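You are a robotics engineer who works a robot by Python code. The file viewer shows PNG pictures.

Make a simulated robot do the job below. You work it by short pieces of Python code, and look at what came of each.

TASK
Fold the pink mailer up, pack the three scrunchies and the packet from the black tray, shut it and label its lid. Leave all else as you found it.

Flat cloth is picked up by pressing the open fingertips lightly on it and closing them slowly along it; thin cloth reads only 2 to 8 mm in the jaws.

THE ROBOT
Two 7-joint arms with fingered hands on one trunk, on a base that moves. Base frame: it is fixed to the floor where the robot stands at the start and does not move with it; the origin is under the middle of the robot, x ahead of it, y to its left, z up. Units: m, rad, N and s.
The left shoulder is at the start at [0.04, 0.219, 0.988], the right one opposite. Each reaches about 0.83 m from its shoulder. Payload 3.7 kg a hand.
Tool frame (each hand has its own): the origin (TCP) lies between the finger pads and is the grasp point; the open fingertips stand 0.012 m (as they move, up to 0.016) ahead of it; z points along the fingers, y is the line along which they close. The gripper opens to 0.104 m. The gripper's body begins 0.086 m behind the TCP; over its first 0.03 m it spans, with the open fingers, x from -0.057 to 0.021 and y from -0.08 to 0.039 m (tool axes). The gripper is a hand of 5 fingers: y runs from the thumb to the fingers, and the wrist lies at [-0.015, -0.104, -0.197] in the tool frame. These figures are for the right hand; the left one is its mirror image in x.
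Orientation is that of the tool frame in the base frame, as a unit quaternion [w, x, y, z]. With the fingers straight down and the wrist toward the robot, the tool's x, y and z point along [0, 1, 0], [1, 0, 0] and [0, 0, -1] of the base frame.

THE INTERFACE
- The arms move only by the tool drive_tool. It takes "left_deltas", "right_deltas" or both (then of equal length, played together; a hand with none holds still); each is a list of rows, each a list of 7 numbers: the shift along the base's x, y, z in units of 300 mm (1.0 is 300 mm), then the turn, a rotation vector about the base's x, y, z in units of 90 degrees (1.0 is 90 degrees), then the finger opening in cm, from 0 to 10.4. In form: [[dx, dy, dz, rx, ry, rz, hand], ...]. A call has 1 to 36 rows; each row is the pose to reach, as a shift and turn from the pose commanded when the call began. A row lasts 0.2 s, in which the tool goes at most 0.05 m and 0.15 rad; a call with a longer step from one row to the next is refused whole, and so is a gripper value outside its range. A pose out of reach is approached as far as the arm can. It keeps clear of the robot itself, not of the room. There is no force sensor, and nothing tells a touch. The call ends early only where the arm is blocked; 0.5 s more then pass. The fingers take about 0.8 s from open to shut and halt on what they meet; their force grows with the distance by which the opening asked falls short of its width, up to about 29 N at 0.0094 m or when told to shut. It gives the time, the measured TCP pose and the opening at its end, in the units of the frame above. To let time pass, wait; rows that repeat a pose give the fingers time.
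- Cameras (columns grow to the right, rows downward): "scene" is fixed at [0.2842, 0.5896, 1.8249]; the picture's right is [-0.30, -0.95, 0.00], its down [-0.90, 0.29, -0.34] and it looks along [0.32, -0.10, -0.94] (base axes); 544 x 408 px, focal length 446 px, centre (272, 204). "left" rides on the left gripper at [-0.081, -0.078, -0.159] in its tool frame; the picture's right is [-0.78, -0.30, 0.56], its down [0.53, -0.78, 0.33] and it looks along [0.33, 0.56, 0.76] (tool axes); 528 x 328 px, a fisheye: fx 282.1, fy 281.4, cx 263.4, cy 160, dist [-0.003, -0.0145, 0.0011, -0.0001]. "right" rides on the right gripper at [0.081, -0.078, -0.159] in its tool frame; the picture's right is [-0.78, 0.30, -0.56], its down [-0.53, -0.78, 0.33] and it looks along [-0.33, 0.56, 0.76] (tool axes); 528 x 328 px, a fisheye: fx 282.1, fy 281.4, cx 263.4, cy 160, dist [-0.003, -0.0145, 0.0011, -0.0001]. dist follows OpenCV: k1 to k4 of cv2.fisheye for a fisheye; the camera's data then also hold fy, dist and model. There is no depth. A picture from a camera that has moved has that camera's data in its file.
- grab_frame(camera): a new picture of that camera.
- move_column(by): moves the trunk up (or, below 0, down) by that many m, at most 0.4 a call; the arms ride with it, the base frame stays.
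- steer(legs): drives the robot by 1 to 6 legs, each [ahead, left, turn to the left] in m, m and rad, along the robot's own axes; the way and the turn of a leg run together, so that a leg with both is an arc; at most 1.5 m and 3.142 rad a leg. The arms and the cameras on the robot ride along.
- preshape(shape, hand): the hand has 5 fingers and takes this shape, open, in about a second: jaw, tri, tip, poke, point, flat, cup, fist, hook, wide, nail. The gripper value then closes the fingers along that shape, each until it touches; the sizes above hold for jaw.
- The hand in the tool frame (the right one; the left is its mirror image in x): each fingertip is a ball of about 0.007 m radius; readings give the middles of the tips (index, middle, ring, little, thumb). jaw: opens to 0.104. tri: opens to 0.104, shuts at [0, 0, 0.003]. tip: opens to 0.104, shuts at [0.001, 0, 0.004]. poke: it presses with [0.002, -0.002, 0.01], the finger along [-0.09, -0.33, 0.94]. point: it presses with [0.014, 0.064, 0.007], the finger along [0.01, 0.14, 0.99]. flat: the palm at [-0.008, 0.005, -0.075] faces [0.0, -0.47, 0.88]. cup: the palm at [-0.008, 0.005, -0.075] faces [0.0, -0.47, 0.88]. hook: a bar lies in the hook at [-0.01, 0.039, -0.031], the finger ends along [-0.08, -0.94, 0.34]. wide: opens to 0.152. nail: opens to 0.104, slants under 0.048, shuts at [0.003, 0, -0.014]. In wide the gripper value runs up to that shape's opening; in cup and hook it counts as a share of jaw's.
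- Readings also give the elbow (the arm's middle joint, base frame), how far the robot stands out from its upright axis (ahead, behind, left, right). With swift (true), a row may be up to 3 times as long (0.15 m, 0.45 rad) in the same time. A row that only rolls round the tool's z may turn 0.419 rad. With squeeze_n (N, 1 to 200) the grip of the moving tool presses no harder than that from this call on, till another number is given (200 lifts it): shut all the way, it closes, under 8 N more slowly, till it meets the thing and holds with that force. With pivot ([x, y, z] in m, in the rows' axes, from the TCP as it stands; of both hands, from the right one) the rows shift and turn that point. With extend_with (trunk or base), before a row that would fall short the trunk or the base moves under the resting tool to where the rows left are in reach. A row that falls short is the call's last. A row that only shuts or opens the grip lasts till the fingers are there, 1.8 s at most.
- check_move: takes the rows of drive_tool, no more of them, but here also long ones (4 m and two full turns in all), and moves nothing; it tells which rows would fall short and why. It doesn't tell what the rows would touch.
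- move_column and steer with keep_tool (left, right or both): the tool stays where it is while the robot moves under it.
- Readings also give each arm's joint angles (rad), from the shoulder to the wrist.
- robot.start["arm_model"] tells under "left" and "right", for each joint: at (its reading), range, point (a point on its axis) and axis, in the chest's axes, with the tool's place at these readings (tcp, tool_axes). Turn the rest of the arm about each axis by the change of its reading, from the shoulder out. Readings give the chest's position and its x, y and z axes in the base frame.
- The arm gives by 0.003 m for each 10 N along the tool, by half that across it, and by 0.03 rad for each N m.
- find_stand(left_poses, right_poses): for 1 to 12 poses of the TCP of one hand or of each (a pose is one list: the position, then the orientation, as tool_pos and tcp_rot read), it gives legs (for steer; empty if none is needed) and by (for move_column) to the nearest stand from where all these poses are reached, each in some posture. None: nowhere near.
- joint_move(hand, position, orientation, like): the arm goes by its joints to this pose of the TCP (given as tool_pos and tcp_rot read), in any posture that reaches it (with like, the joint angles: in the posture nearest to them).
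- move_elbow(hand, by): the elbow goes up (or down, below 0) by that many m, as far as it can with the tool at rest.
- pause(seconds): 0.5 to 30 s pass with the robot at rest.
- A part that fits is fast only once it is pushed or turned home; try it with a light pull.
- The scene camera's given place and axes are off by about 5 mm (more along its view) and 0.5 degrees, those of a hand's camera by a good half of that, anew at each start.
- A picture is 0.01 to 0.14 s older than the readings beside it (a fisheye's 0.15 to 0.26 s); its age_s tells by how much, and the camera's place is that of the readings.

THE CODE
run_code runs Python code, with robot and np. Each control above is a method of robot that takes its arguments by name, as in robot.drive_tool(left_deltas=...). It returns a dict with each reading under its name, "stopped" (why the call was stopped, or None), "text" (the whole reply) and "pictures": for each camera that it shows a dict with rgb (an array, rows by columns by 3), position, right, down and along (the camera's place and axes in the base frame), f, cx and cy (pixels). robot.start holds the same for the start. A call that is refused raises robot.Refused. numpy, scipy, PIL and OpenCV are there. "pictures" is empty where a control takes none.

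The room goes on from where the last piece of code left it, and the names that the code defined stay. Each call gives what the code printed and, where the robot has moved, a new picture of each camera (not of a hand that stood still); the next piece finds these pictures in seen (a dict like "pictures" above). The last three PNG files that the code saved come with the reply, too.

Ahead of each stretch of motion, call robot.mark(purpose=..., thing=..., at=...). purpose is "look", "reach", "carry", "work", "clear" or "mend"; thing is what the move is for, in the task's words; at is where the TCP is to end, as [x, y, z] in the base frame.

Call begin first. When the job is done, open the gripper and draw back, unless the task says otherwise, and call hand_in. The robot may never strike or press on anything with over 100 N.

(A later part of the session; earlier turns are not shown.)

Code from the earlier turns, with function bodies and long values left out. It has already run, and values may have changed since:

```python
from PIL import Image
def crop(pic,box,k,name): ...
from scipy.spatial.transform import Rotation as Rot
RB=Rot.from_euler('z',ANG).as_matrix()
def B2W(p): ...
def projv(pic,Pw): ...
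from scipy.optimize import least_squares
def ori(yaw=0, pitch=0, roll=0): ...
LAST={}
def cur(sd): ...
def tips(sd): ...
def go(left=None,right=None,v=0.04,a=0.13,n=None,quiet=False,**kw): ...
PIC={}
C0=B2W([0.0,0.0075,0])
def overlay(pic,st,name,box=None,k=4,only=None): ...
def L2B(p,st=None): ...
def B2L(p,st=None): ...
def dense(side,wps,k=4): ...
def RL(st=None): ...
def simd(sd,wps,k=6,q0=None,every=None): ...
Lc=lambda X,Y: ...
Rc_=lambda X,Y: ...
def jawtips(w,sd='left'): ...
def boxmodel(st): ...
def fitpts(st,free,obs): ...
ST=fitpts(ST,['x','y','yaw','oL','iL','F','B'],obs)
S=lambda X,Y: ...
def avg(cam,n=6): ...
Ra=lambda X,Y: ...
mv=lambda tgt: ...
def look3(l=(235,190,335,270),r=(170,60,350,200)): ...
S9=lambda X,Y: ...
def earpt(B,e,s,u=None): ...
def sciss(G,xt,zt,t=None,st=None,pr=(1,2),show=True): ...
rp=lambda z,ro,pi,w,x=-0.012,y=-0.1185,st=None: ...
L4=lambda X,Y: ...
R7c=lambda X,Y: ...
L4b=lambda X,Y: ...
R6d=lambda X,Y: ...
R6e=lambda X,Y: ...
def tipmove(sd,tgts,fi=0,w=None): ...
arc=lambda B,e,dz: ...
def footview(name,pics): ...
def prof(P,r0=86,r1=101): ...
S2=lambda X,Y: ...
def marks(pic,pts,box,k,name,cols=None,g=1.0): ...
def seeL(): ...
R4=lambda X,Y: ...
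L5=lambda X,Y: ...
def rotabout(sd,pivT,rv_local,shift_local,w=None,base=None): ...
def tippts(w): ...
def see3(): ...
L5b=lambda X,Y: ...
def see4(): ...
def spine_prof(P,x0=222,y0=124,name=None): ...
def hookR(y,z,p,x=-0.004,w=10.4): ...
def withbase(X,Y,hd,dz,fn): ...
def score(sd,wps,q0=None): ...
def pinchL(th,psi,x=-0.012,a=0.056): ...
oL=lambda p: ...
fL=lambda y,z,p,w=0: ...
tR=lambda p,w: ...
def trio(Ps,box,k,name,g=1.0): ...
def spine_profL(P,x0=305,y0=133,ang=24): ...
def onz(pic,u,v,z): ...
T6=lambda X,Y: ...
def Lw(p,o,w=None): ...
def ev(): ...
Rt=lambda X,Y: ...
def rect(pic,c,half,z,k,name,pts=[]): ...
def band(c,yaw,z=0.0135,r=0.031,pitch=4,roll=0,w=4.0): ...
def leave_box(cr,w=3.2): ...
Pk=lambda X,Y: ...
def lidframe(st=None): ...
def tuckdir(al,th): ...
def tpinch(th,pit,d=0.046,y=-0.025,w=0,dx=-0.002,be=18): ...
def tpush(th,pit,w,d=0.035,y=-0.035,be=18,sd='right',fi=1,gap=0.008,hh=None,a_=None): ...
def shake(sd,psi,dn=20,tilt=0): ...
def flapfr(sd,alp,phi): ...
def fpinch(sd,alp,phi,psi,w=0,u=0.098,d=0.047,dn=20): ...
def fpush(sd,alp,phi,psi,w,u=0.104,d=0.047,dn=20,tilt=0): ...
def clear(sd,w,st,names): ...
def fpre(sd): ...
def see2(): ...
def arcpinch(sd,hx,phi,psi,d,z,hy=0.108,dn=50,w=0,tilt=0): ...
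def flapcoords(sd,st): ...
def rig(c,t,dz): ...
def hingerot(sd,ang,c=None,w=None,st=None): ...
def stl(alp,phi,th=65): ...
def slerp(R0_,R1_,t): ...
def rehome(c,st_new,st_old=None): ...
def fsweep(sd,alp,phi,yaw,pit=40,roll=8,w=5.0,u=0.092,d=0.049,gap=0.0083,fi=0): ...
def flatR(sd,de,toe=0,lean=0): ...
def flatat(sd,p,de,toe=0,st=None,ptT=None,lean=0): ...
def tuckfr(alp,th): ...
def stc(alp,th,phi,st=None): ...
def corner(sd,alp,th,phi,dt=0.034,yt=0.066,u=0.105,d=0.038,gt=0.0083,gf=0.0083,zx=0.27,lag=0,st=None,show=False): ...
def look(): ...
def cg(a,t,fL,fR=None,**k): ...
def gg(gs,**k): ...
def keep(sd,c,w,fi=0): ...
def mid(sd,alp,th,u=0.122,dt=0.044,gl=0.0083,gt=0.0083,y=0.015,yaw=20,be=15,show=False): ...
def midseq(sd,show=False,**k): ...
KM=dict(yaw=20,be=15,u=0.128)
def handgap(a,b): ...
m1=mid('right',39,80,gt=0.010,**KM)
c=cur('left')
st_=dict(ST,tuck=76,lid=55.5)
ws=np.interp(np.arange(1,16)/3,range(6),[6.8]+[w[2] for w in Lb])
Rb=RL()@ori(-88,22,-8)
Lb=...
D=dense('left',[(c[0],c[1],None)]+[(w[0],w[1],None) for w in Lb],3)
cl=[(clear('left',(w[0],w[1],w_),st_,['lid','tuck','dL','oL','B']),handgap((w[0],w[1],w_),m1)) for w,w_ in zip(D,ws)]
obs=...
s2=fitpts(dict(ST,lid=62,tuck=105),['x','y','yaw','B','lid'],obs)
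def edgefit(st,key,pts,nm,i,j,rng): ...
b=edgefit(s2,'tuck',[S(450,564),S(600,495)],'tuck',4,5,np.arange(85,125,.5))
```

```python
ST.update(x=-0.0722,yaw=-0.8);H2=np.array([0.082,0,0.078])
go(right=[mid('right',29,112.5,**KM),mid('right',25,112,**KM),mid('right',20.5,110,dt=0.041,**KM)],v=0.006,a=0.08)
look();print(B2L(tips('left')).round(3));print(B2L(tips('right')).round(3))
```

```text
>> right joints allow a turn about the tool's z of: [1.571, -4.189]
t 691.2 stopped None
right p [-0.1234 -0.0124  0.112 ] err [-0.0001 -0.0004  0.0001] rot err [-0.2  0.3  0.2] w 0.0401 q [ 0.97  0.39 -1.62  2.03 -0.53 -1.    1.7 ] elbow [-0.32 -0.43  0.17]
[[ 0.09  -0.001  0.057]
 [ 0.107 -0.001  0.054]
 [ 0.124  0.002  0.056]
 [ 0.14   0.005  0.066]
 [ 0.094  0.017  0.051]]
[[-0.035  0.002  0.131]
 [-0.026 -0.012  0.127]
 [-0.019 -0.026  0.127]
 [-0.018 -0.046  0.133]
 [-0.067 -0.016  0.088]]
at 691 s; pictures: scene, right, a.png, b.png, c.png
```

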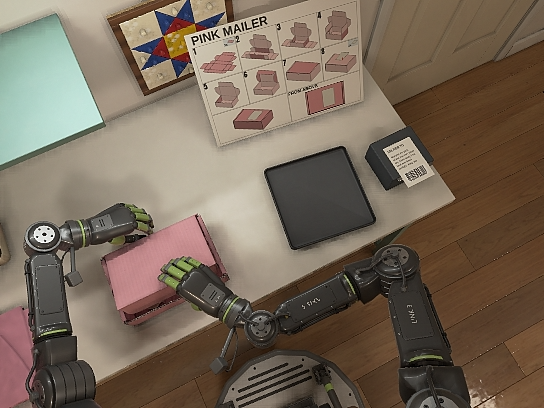

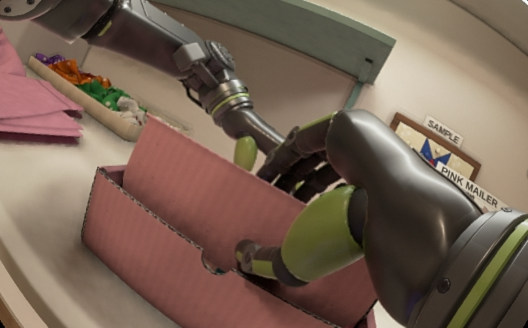

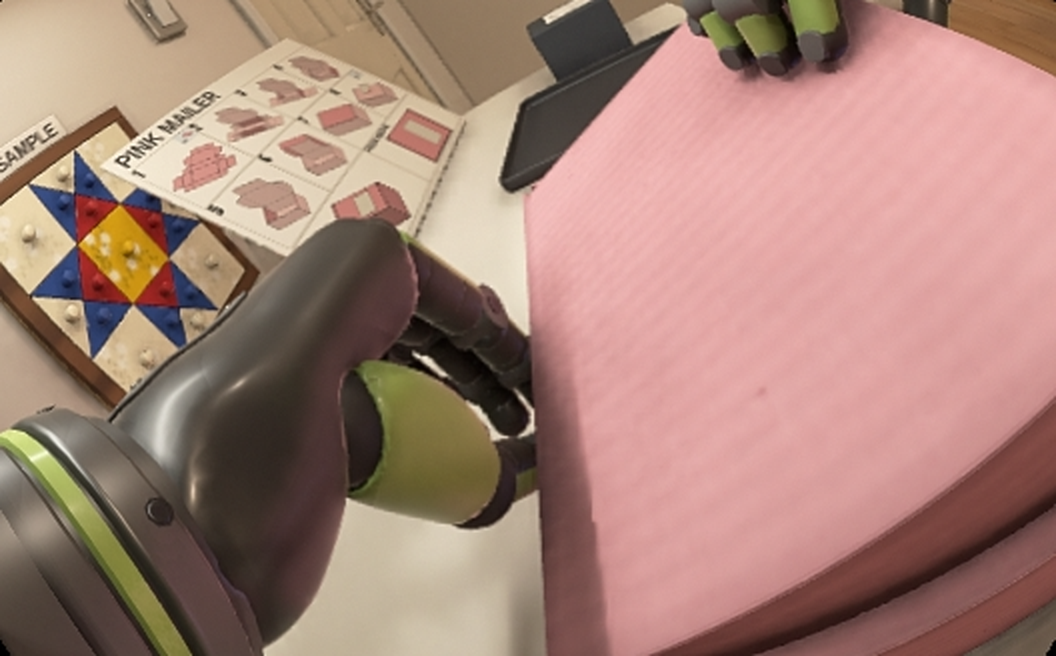

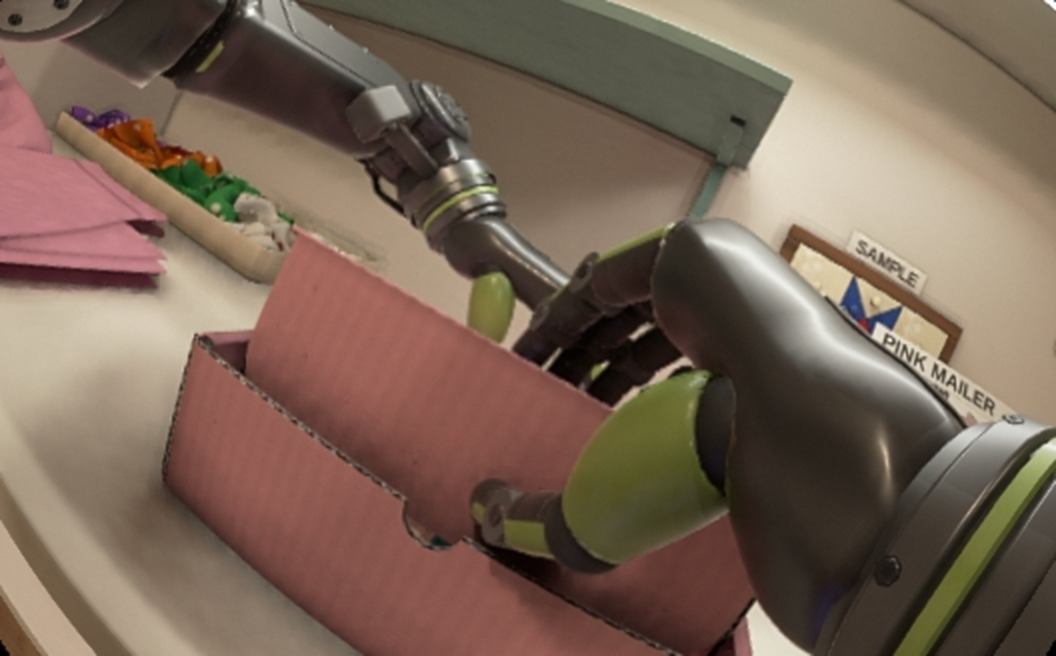

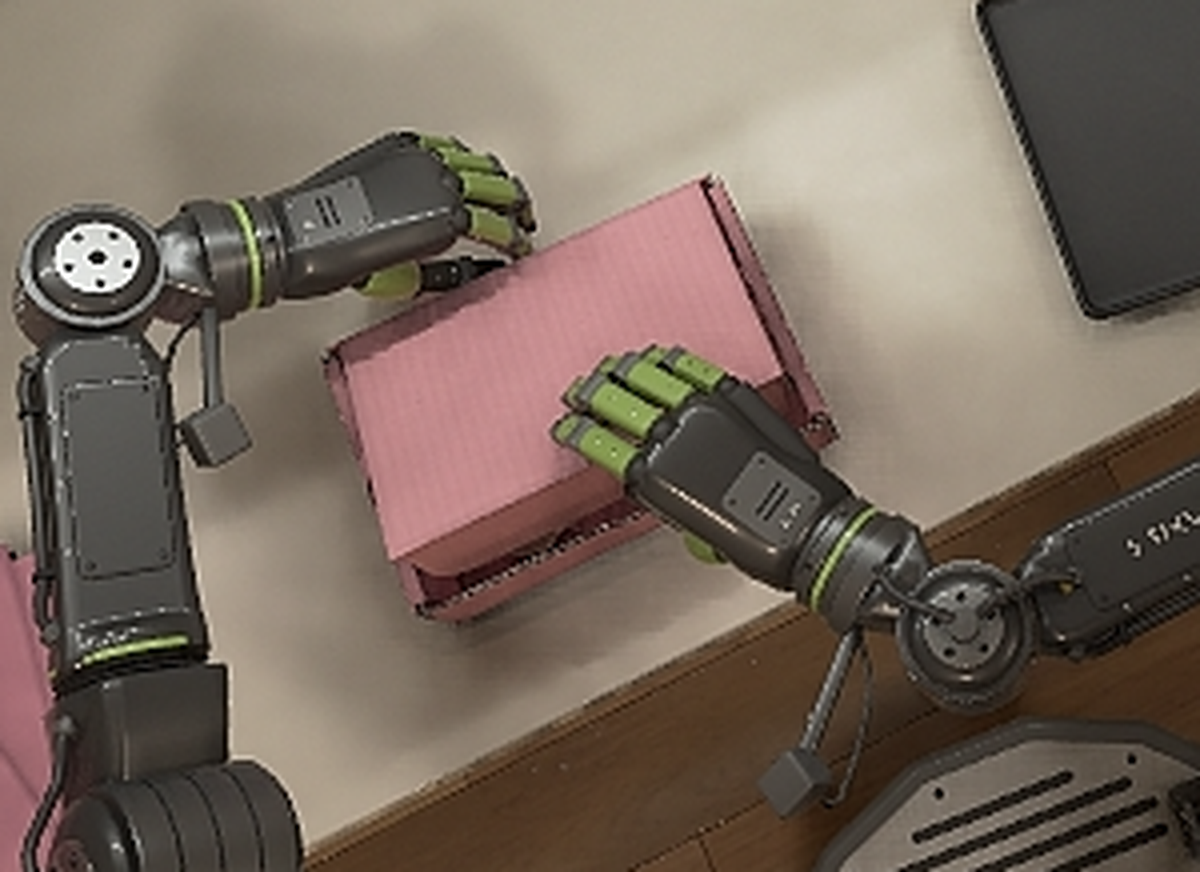

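```python
def mid2(alp,pt,u=0.128,gl=0.0083,yaw=20,be=15,show=False):
    sd='right';sy=-1;a=np.radians(alp);U=np.array([-np.cos(a),0,np.sin(a)]);Nl=np.array([np.sin(a),0,np.cos(a)]);pt=np.array(pt)
    def pose(x):
        R=ori(-sy*yaw,x[0],0)@Rot.from_euler('y',-sy*be,degrees=True).as_matrix();T=jawtips(x[1],sd)@R.T;p=pt-T[4];return R,p,T+p
    def f(x):
        T=pose(x)[2][:4]-H2;return [np.min(T@Nl)-gl,(T[:3]@U).max()-u]
    r=least_squares(f,[30,5]);R,p,T=pose(r.x)
    if show: print(alp,'pitch,w',r.x.round(1),'p',p.round(3),'gaps',((T[:4]-H2)@Nl-0.0083).round(3),'y',T[:4,1].round(3))
    return (L2B(p),RL()@R,float(r.x[1]))
P_=[mid2(20,[-0.078,-0.017,0.094],show=True),mid2(18,[-0.097,-0.02,0.090],show=True),mid2(9,[-0.101,-0.022,0.068],show=True),mid2(-1,[-0.101,-0.022,0.046],show=True)]
for w,a in zip(P_,(20,18,9,-1)): print(clear('right',w,dict(stc(a,100,90),z=0),['lid','tuck','F']))
simd('right',P_)
robot.mark(purpose='work',thing="pink mailer's lid (press it shut)",at=list(map(float,B2W(P_[-1][0]))))
go(right=P_[:3],v=0.008,a=0.1)
look();print(B2L(tips('right')).round(3))
```

```text
20 pitch,w [36.7  4.5] p [-0.056 -0.01   0.114] gaps [ 0.001 -0.     0.003  0.01 ] y [ 0.005 -0.009 -0.025 -0.044]
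18 pitch,w [28.7  6.1] p [-0.066 -0.009  0.111] gaps [ 0.002 -0.     0.002  0.012] y [ 0.008 -0.006 -0.022 -0.041]
9 pitch,w [32.1  6.1] p [-0.071 -0.012  0.091] gaps [0.003 0.    0.001 0.01 ] y [ 0.006 -0.009 -0.024 -0.044]
-1 pitch,w [34.5  5.9] p [-0.073 -0.013  0.069] gaps [0.004 0.    0.    0.009] y [ 0.004 -0.01  -0.026 -0.046]
{'lid': (0.004, 0), 'tuck': (0.007, 28), 'F': (0.012, 28)}
{'lid': (0.004, 7), 'tuck': (0.017, 0), 'F': (0.017, 28)}
{'lid': (0.004, 7), 'tuck': (0.018, 0), 'F': (0.017, 28)}
{'lid': (0.004, 7), 'tuck': (0.019, 0), 'F': (0.017, 28)}
right [-0.128 -0.012  0.114] [ 1.08  0.36 -1.6   2.07 -0.18 -1.08  1.59] e 0.0 elb [-0.3  -0.43  0.2 ] wr [-0.29 -0.14  0.2 ]
right [-0.138 -0.012  0.111] [ 1.14  0.34 -1.59  2.08  0.04 -1.13  1.55] e 0.0 elb [-0.29 -0.43  0.21] wr [-0.29 -0.13  0.22]
right [-0.144 -0.014  0.091] [ 1.06  0.36 -1.62  2.08 -0.13 -1.1   1.59] e 0.0 elb [-0.3  -0.43  0.19] wr [-0.3  -0.14  0.19]
right [-0.145 -0.015  0.069] [ 0.99  0.37 -1.65  2.04 -0.27 -1.06  1.63] e 0.0 elb [-0.31 -0.43  0.18] wr [-0.3  -0.14  0.16]
>> right joints allow a turn about the tool's z of: [1.396, -3.84]
t 693.2 stopped None
right p [-0.1436 -0.0139  0.0897] err [-0.     -0.     -0.0009] rot err [0.1 0.  0.1] w 0.0619 q [ 1.07  0.37 -1.63  2.08 -0.13 -1.1   1.6 ] elbow [-0.31 -0.43  0.2 ]
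[[-0.042  0.006  0.108]
 [-0.032 -0.008  0.106]
 [-0.028 -0.023  0.104]
 [-0.025 -0.042  0.112]
 [-0.1   -0.021  0.067]]
at 693 s; pictures: scene, right, a.png, b.png, c.png
```

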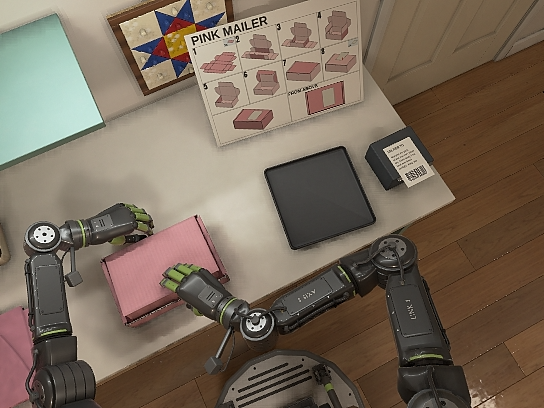

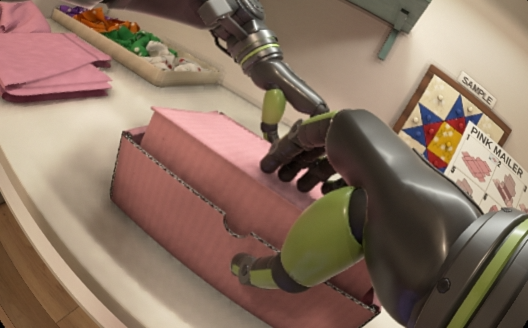

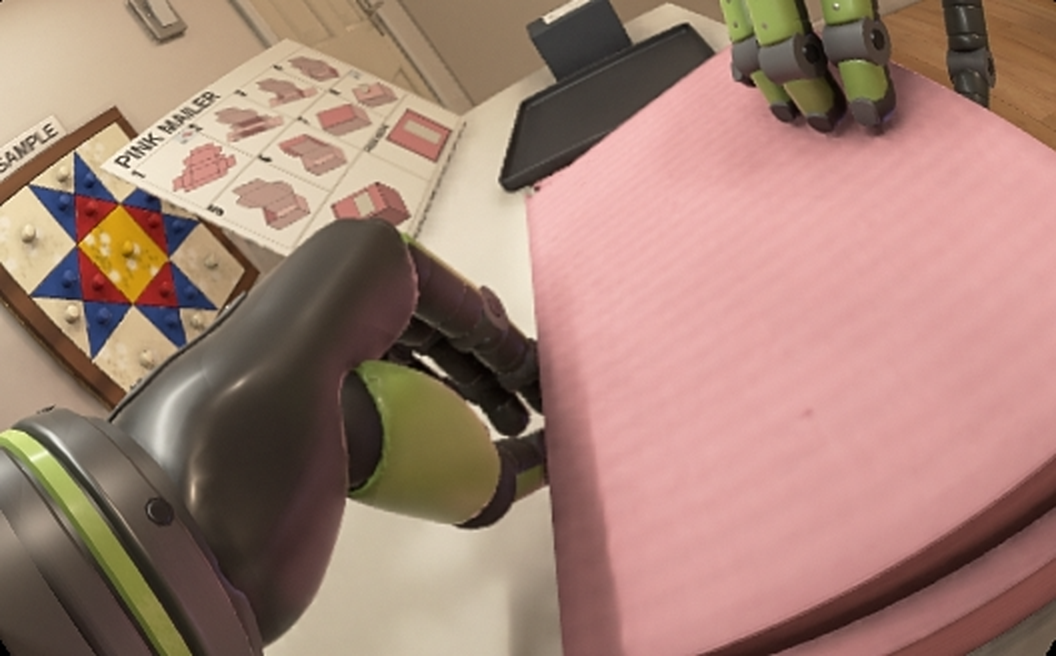

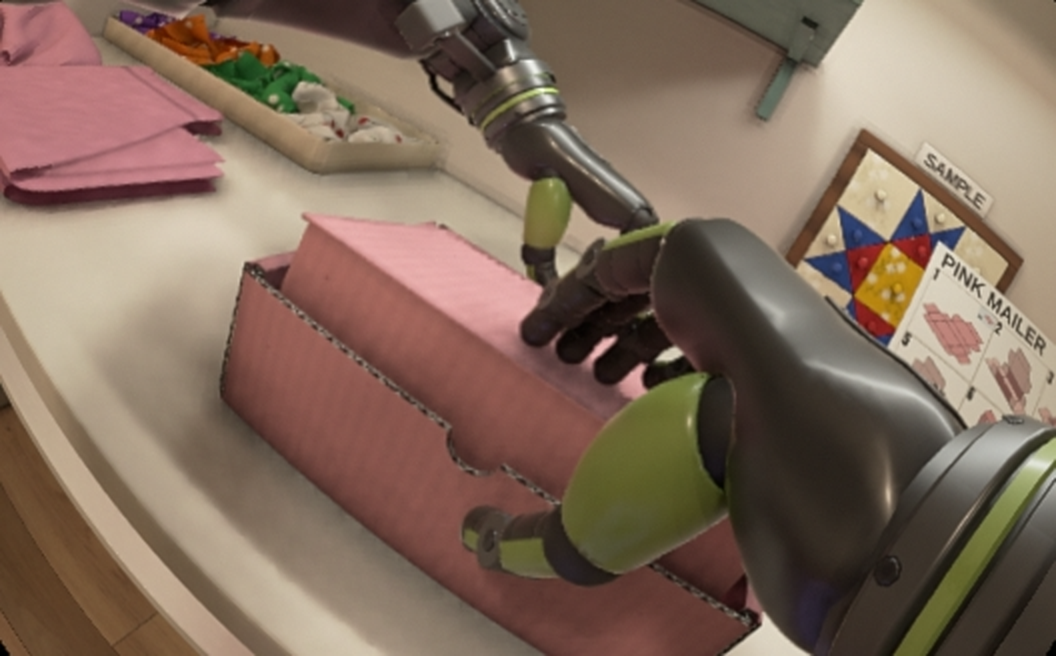

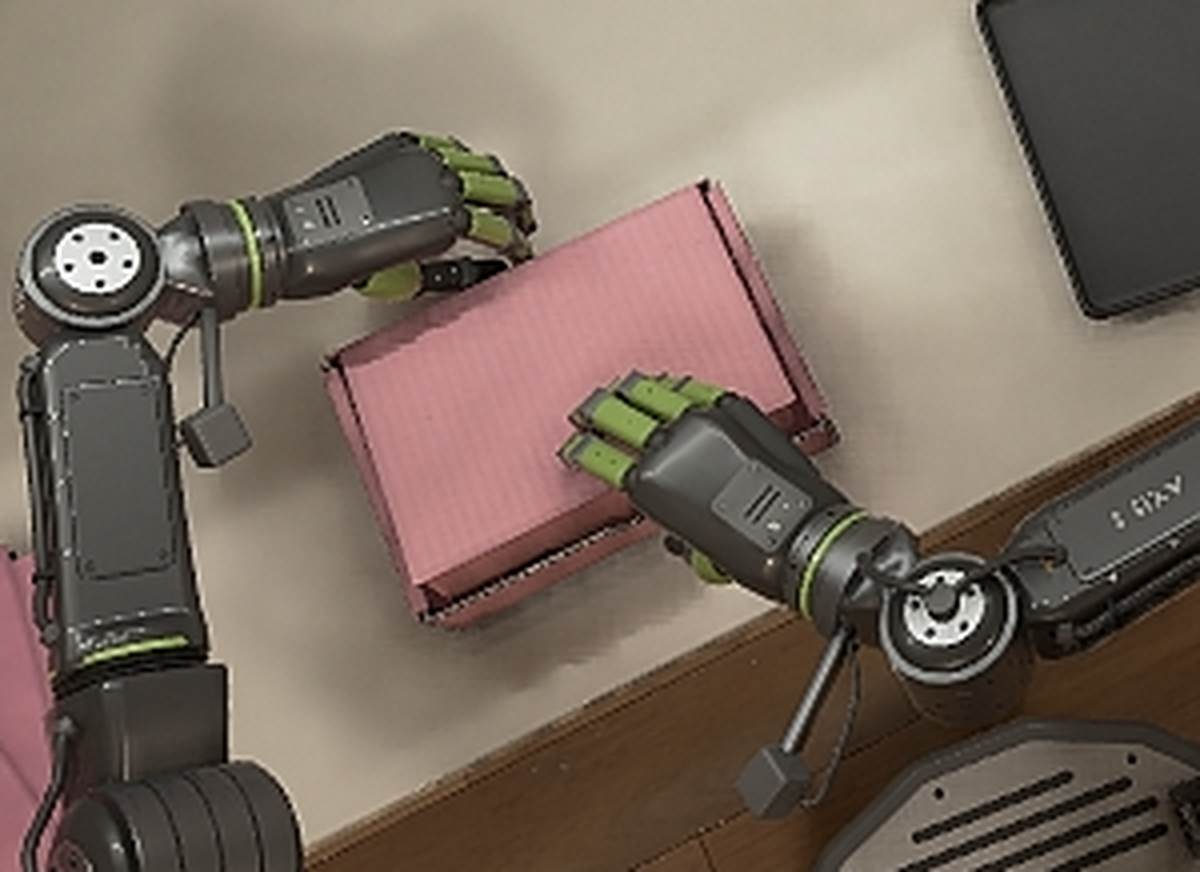

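```python
go(right=[mid2(-2,[-0.101,-0.022,0.044])],v=0.006,a=0.1)
look();print(B2L(tips('right')).round(3))
```

```text
>> right joints allow a turn about the tool's z of: [1.571, -4.014]
t 694.7 stopped None
right p [-0.145  -0.0154  0.067 ] err [ 0.0006 -0.0008 -0.0001] rot err [ 0.2 -0.3  0.1] w 0.058 q [ 0.99  0.38 -1.65  2.04 -0.28 -1.05  1.63] elbow [-0.32 -0.43  0.18]
[[-0.046  0.004  0.086]
 [-0.038 -0.012  0.082]
 [-0.031 -0.026  0.082]
 [-0.028 -0.042  0.089]
 [-0.101 -0.022  0.042]]
at 695 s; pictures: scene, right, a.png, b.png, c.png
```

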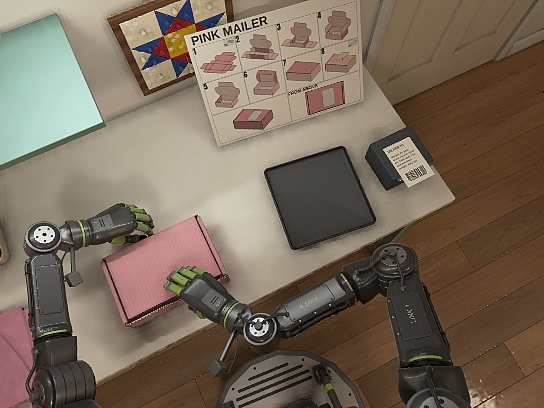

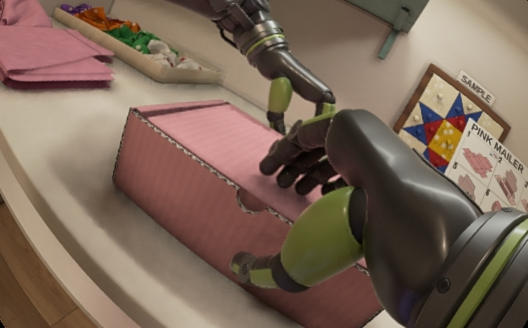

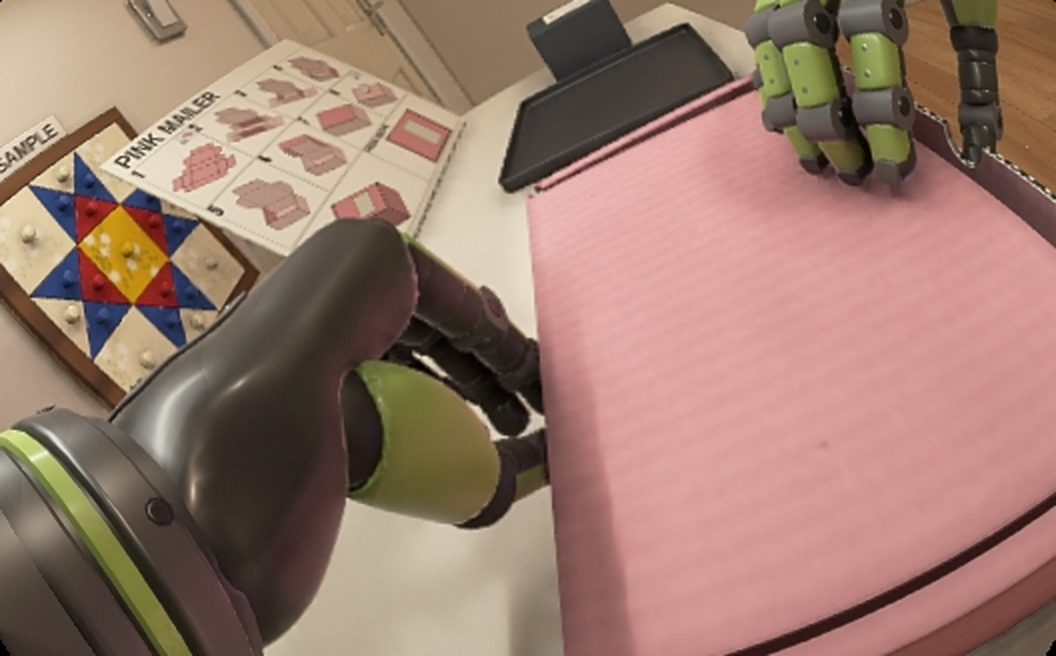

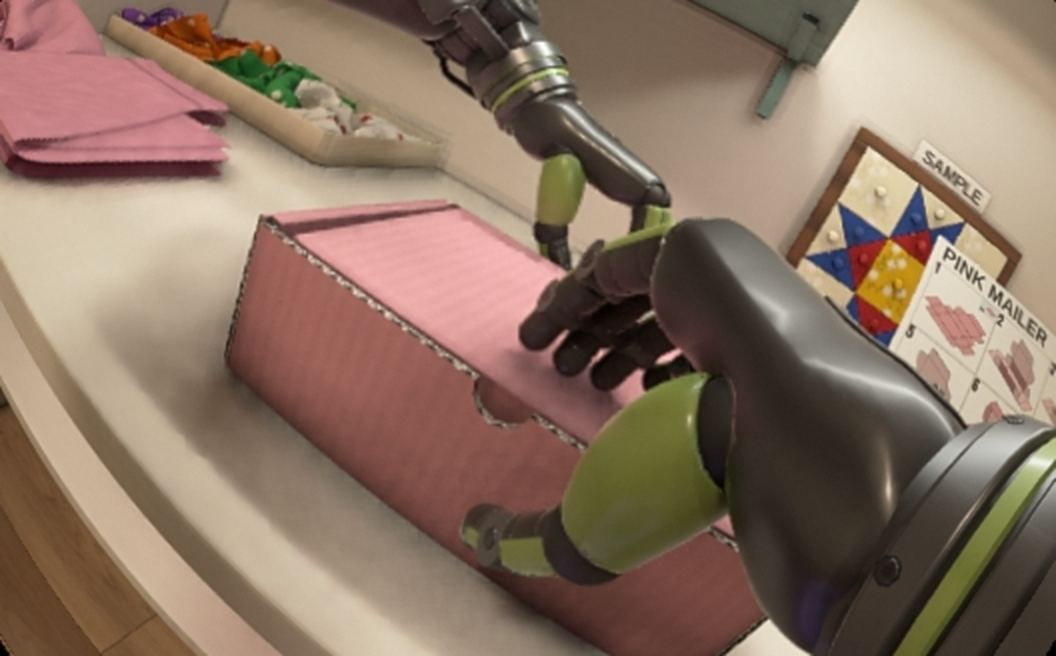

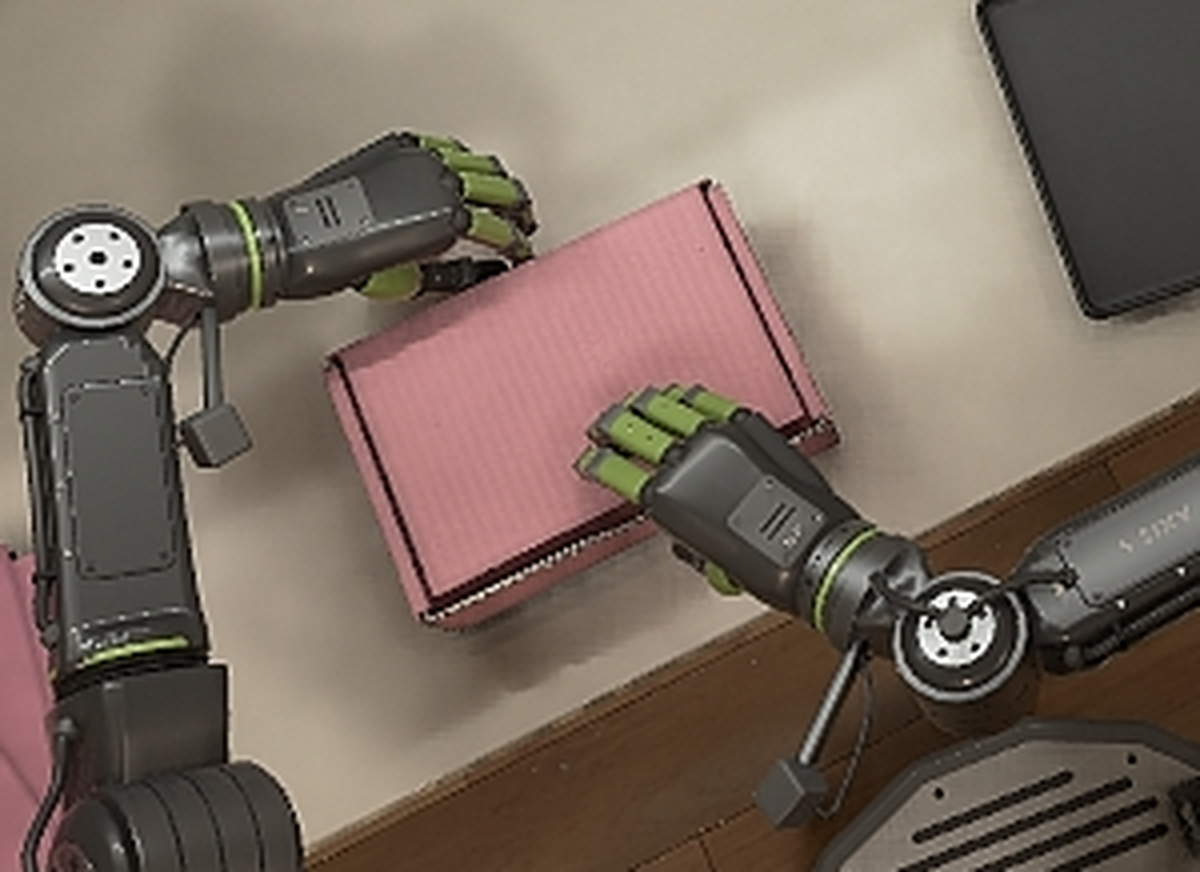

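```python
c=cur('right')
w1=(c[0]+[-0.012,-0.008,0.022],c[1],5.5);w2=(c[0]+[-0.04,-0.09,0.065],slerp(c[1],ori(0,65,0),0.2),5)
robot.mark(purpose='clear',thing="pink mailer's lid",at=list(map(float,B2W(w2[0]))))
go(right=[w1,w2],v=[0.012,0.04])
look()
```

```text
>> right joints allow a turn about the tool's z of: [1.396, -3.665]
t 696.5 stopped None
right p [-0.1841 -0.1063  0.1281] err [ 0.0014 -0.0018 -0.004 ] rot err [0.2 0.3 0.2] w 0.0504 q [ 1.    0.64 -1.65  2.42 -0.37 -1.25  1.59] elbow [-0.36 -0.51  0.2 ]
at 697 s; pictures: scene, right, a.png, b.png, c.png
```

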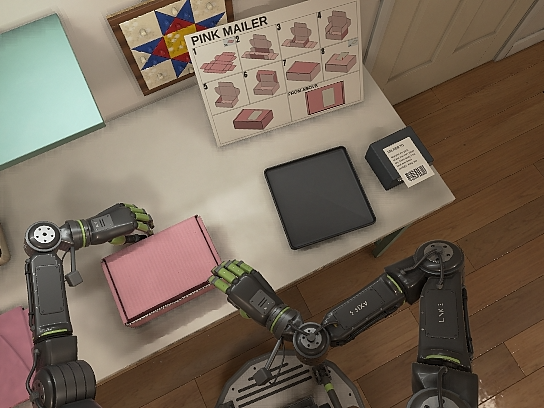

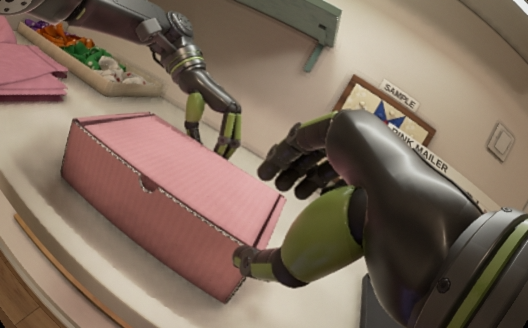

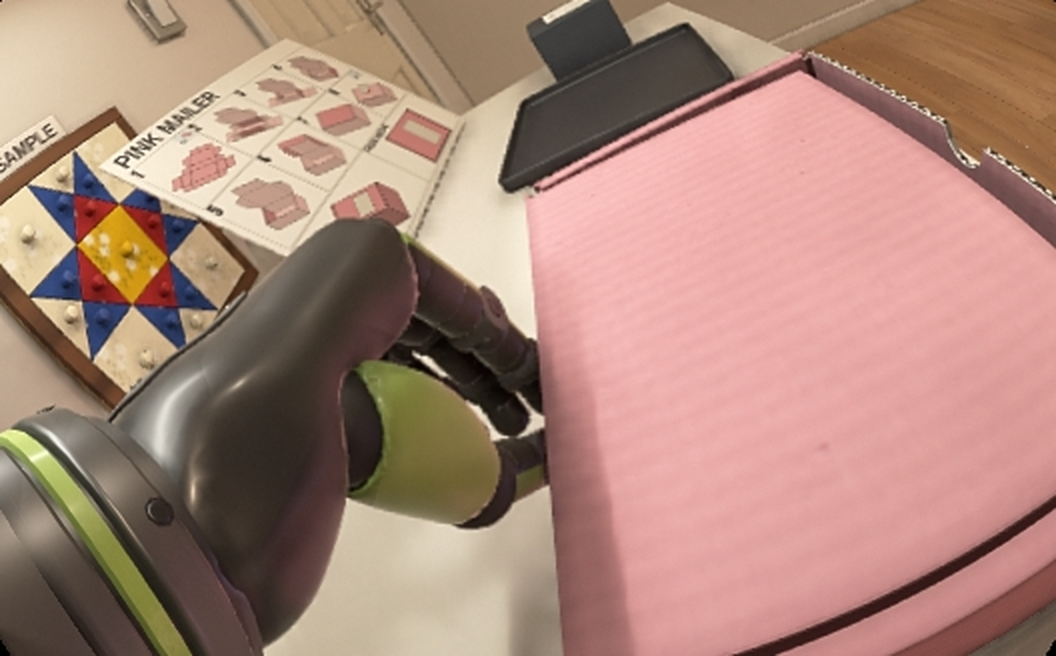

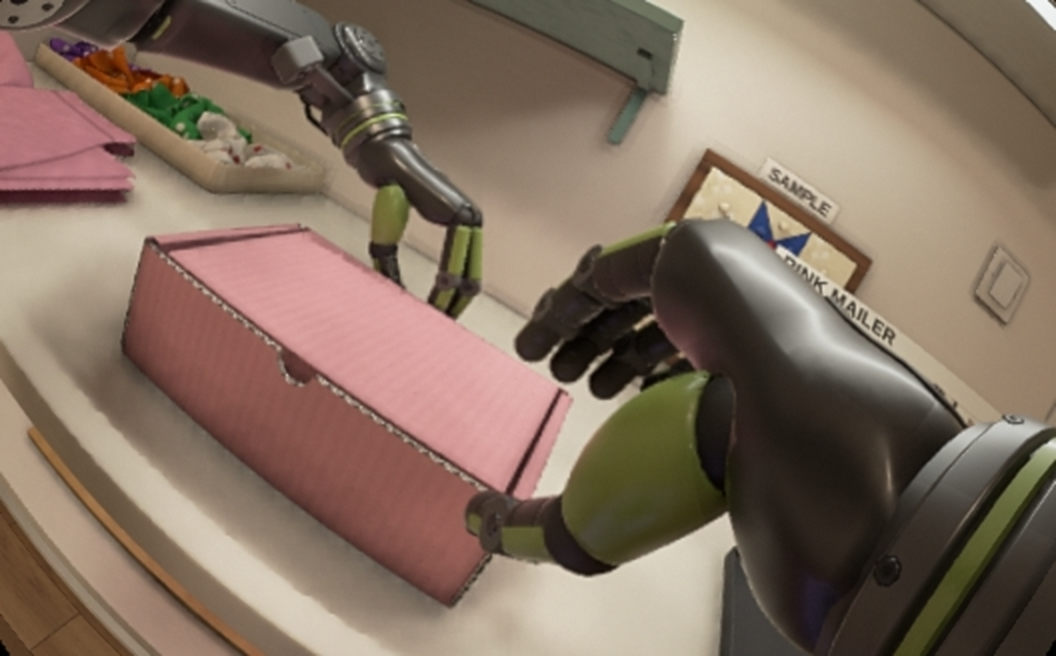

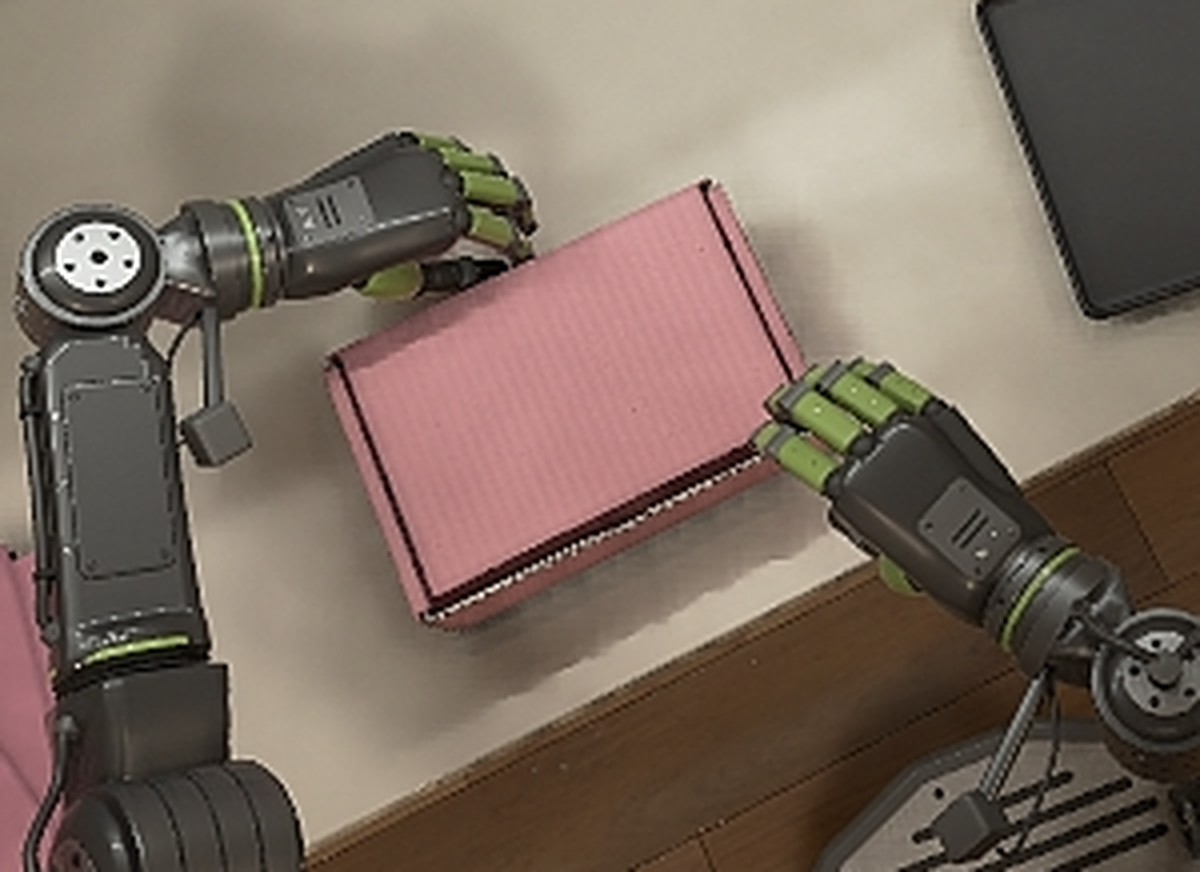

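```python
crop(PIC['scene'],(185,0,375,150),6,'a.png');crop(PIC['scene'],(355,115,455,205),11,'b.png');crop(PIC['left'],(45,10,245,130),6,'c.png')
print(LAST['text'][-1500:] if 'text' in LAST else LAST.keys())
```

```text
taken
at 697 s; pictures: a.png, b.png, c.png
```

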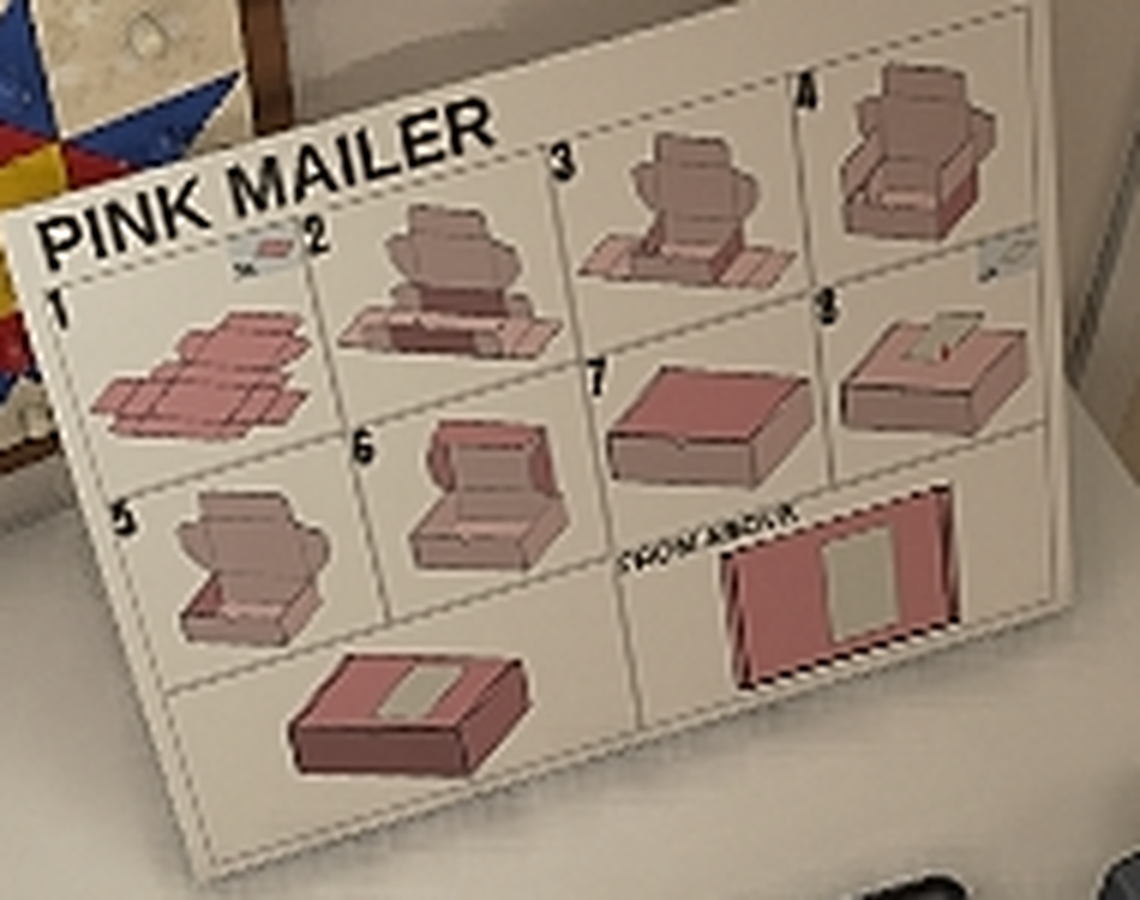

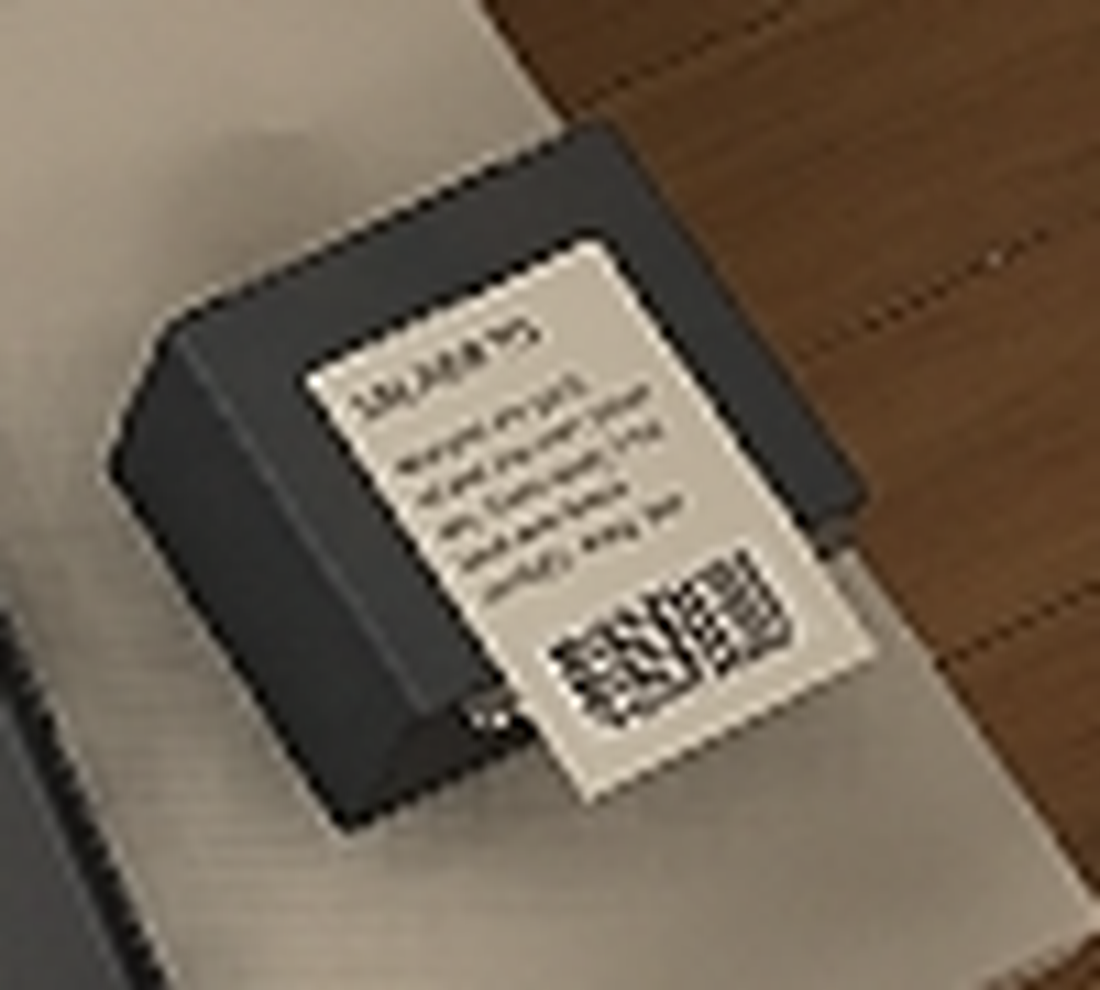

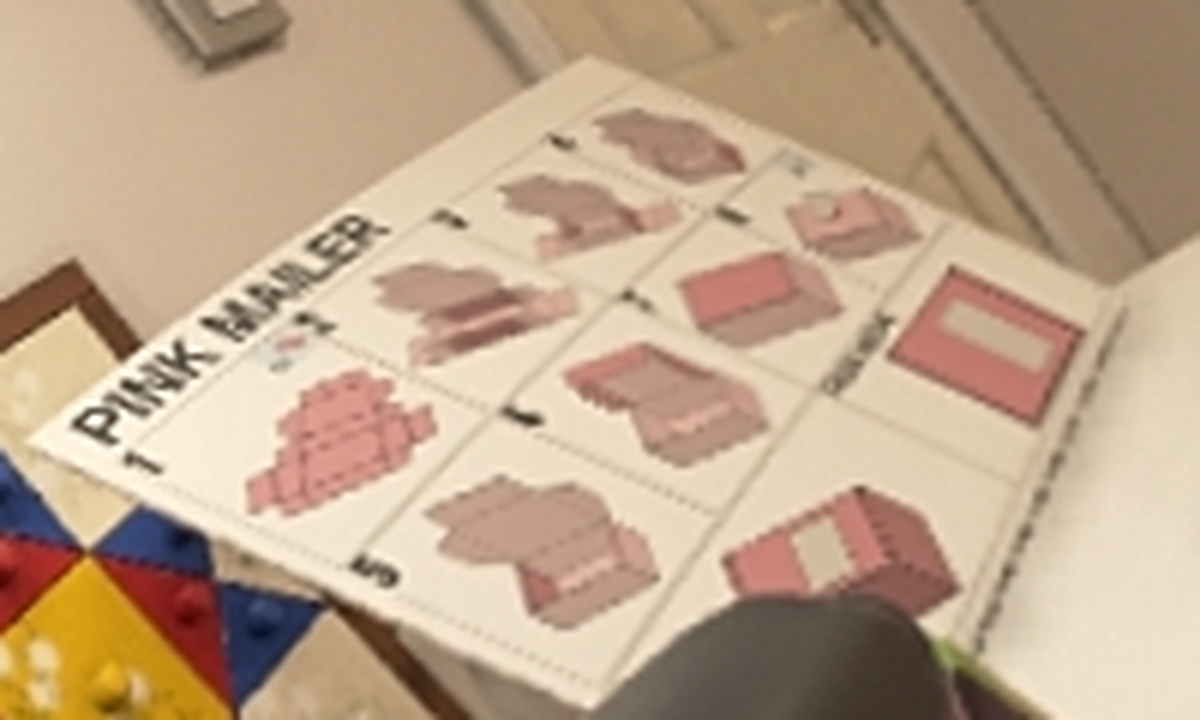

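```python
import cv2
src=np.float32([(720,553),(950,484),(962,622),(740,690)])/6+[185,0]
dst=np.float32([(100,100),(100+735,100),(100+735,100+468),(100,100+468)])
Hm=cv2.getPerspectiveTransform(np.float32(src)-0.5,dst)
im=cv2.warpPerspective(PIC['scene']['rgb'],Hm,(935,668),flags=cv2.INTER_CUBIC);Image.fromarray(im).save('a.png')
lab=np.float32([(820,545),(892,524),(900,620),(833,643)])/6+[185,0]
q=cv2.perspectiveTransform(np.float32(lab-0.5)[None],Hm)[0];print((q-[100+367.5,100+234])/3000)
src2=np.float32([(888,355),(952,266),(1086,331),(1037,425)])/6+[45,10]
H2m=cv2.getPerspectiveTransform(np.float32(src2)-0.5,dst)
Image.fromarray(cv2.warpPerspective(PIC['left']['rgb'],H2m,(935,668),flags=cv2.INTER_CUBIC)).save('b.png')
```

```text
[[-0.0193 -0.0546]
 [ 0.0578 -0.0539]
 [ 0.0559  0.0543]
 [-0.0181  0.0571]]
at 697 s; pictures: a.png, b.png
```

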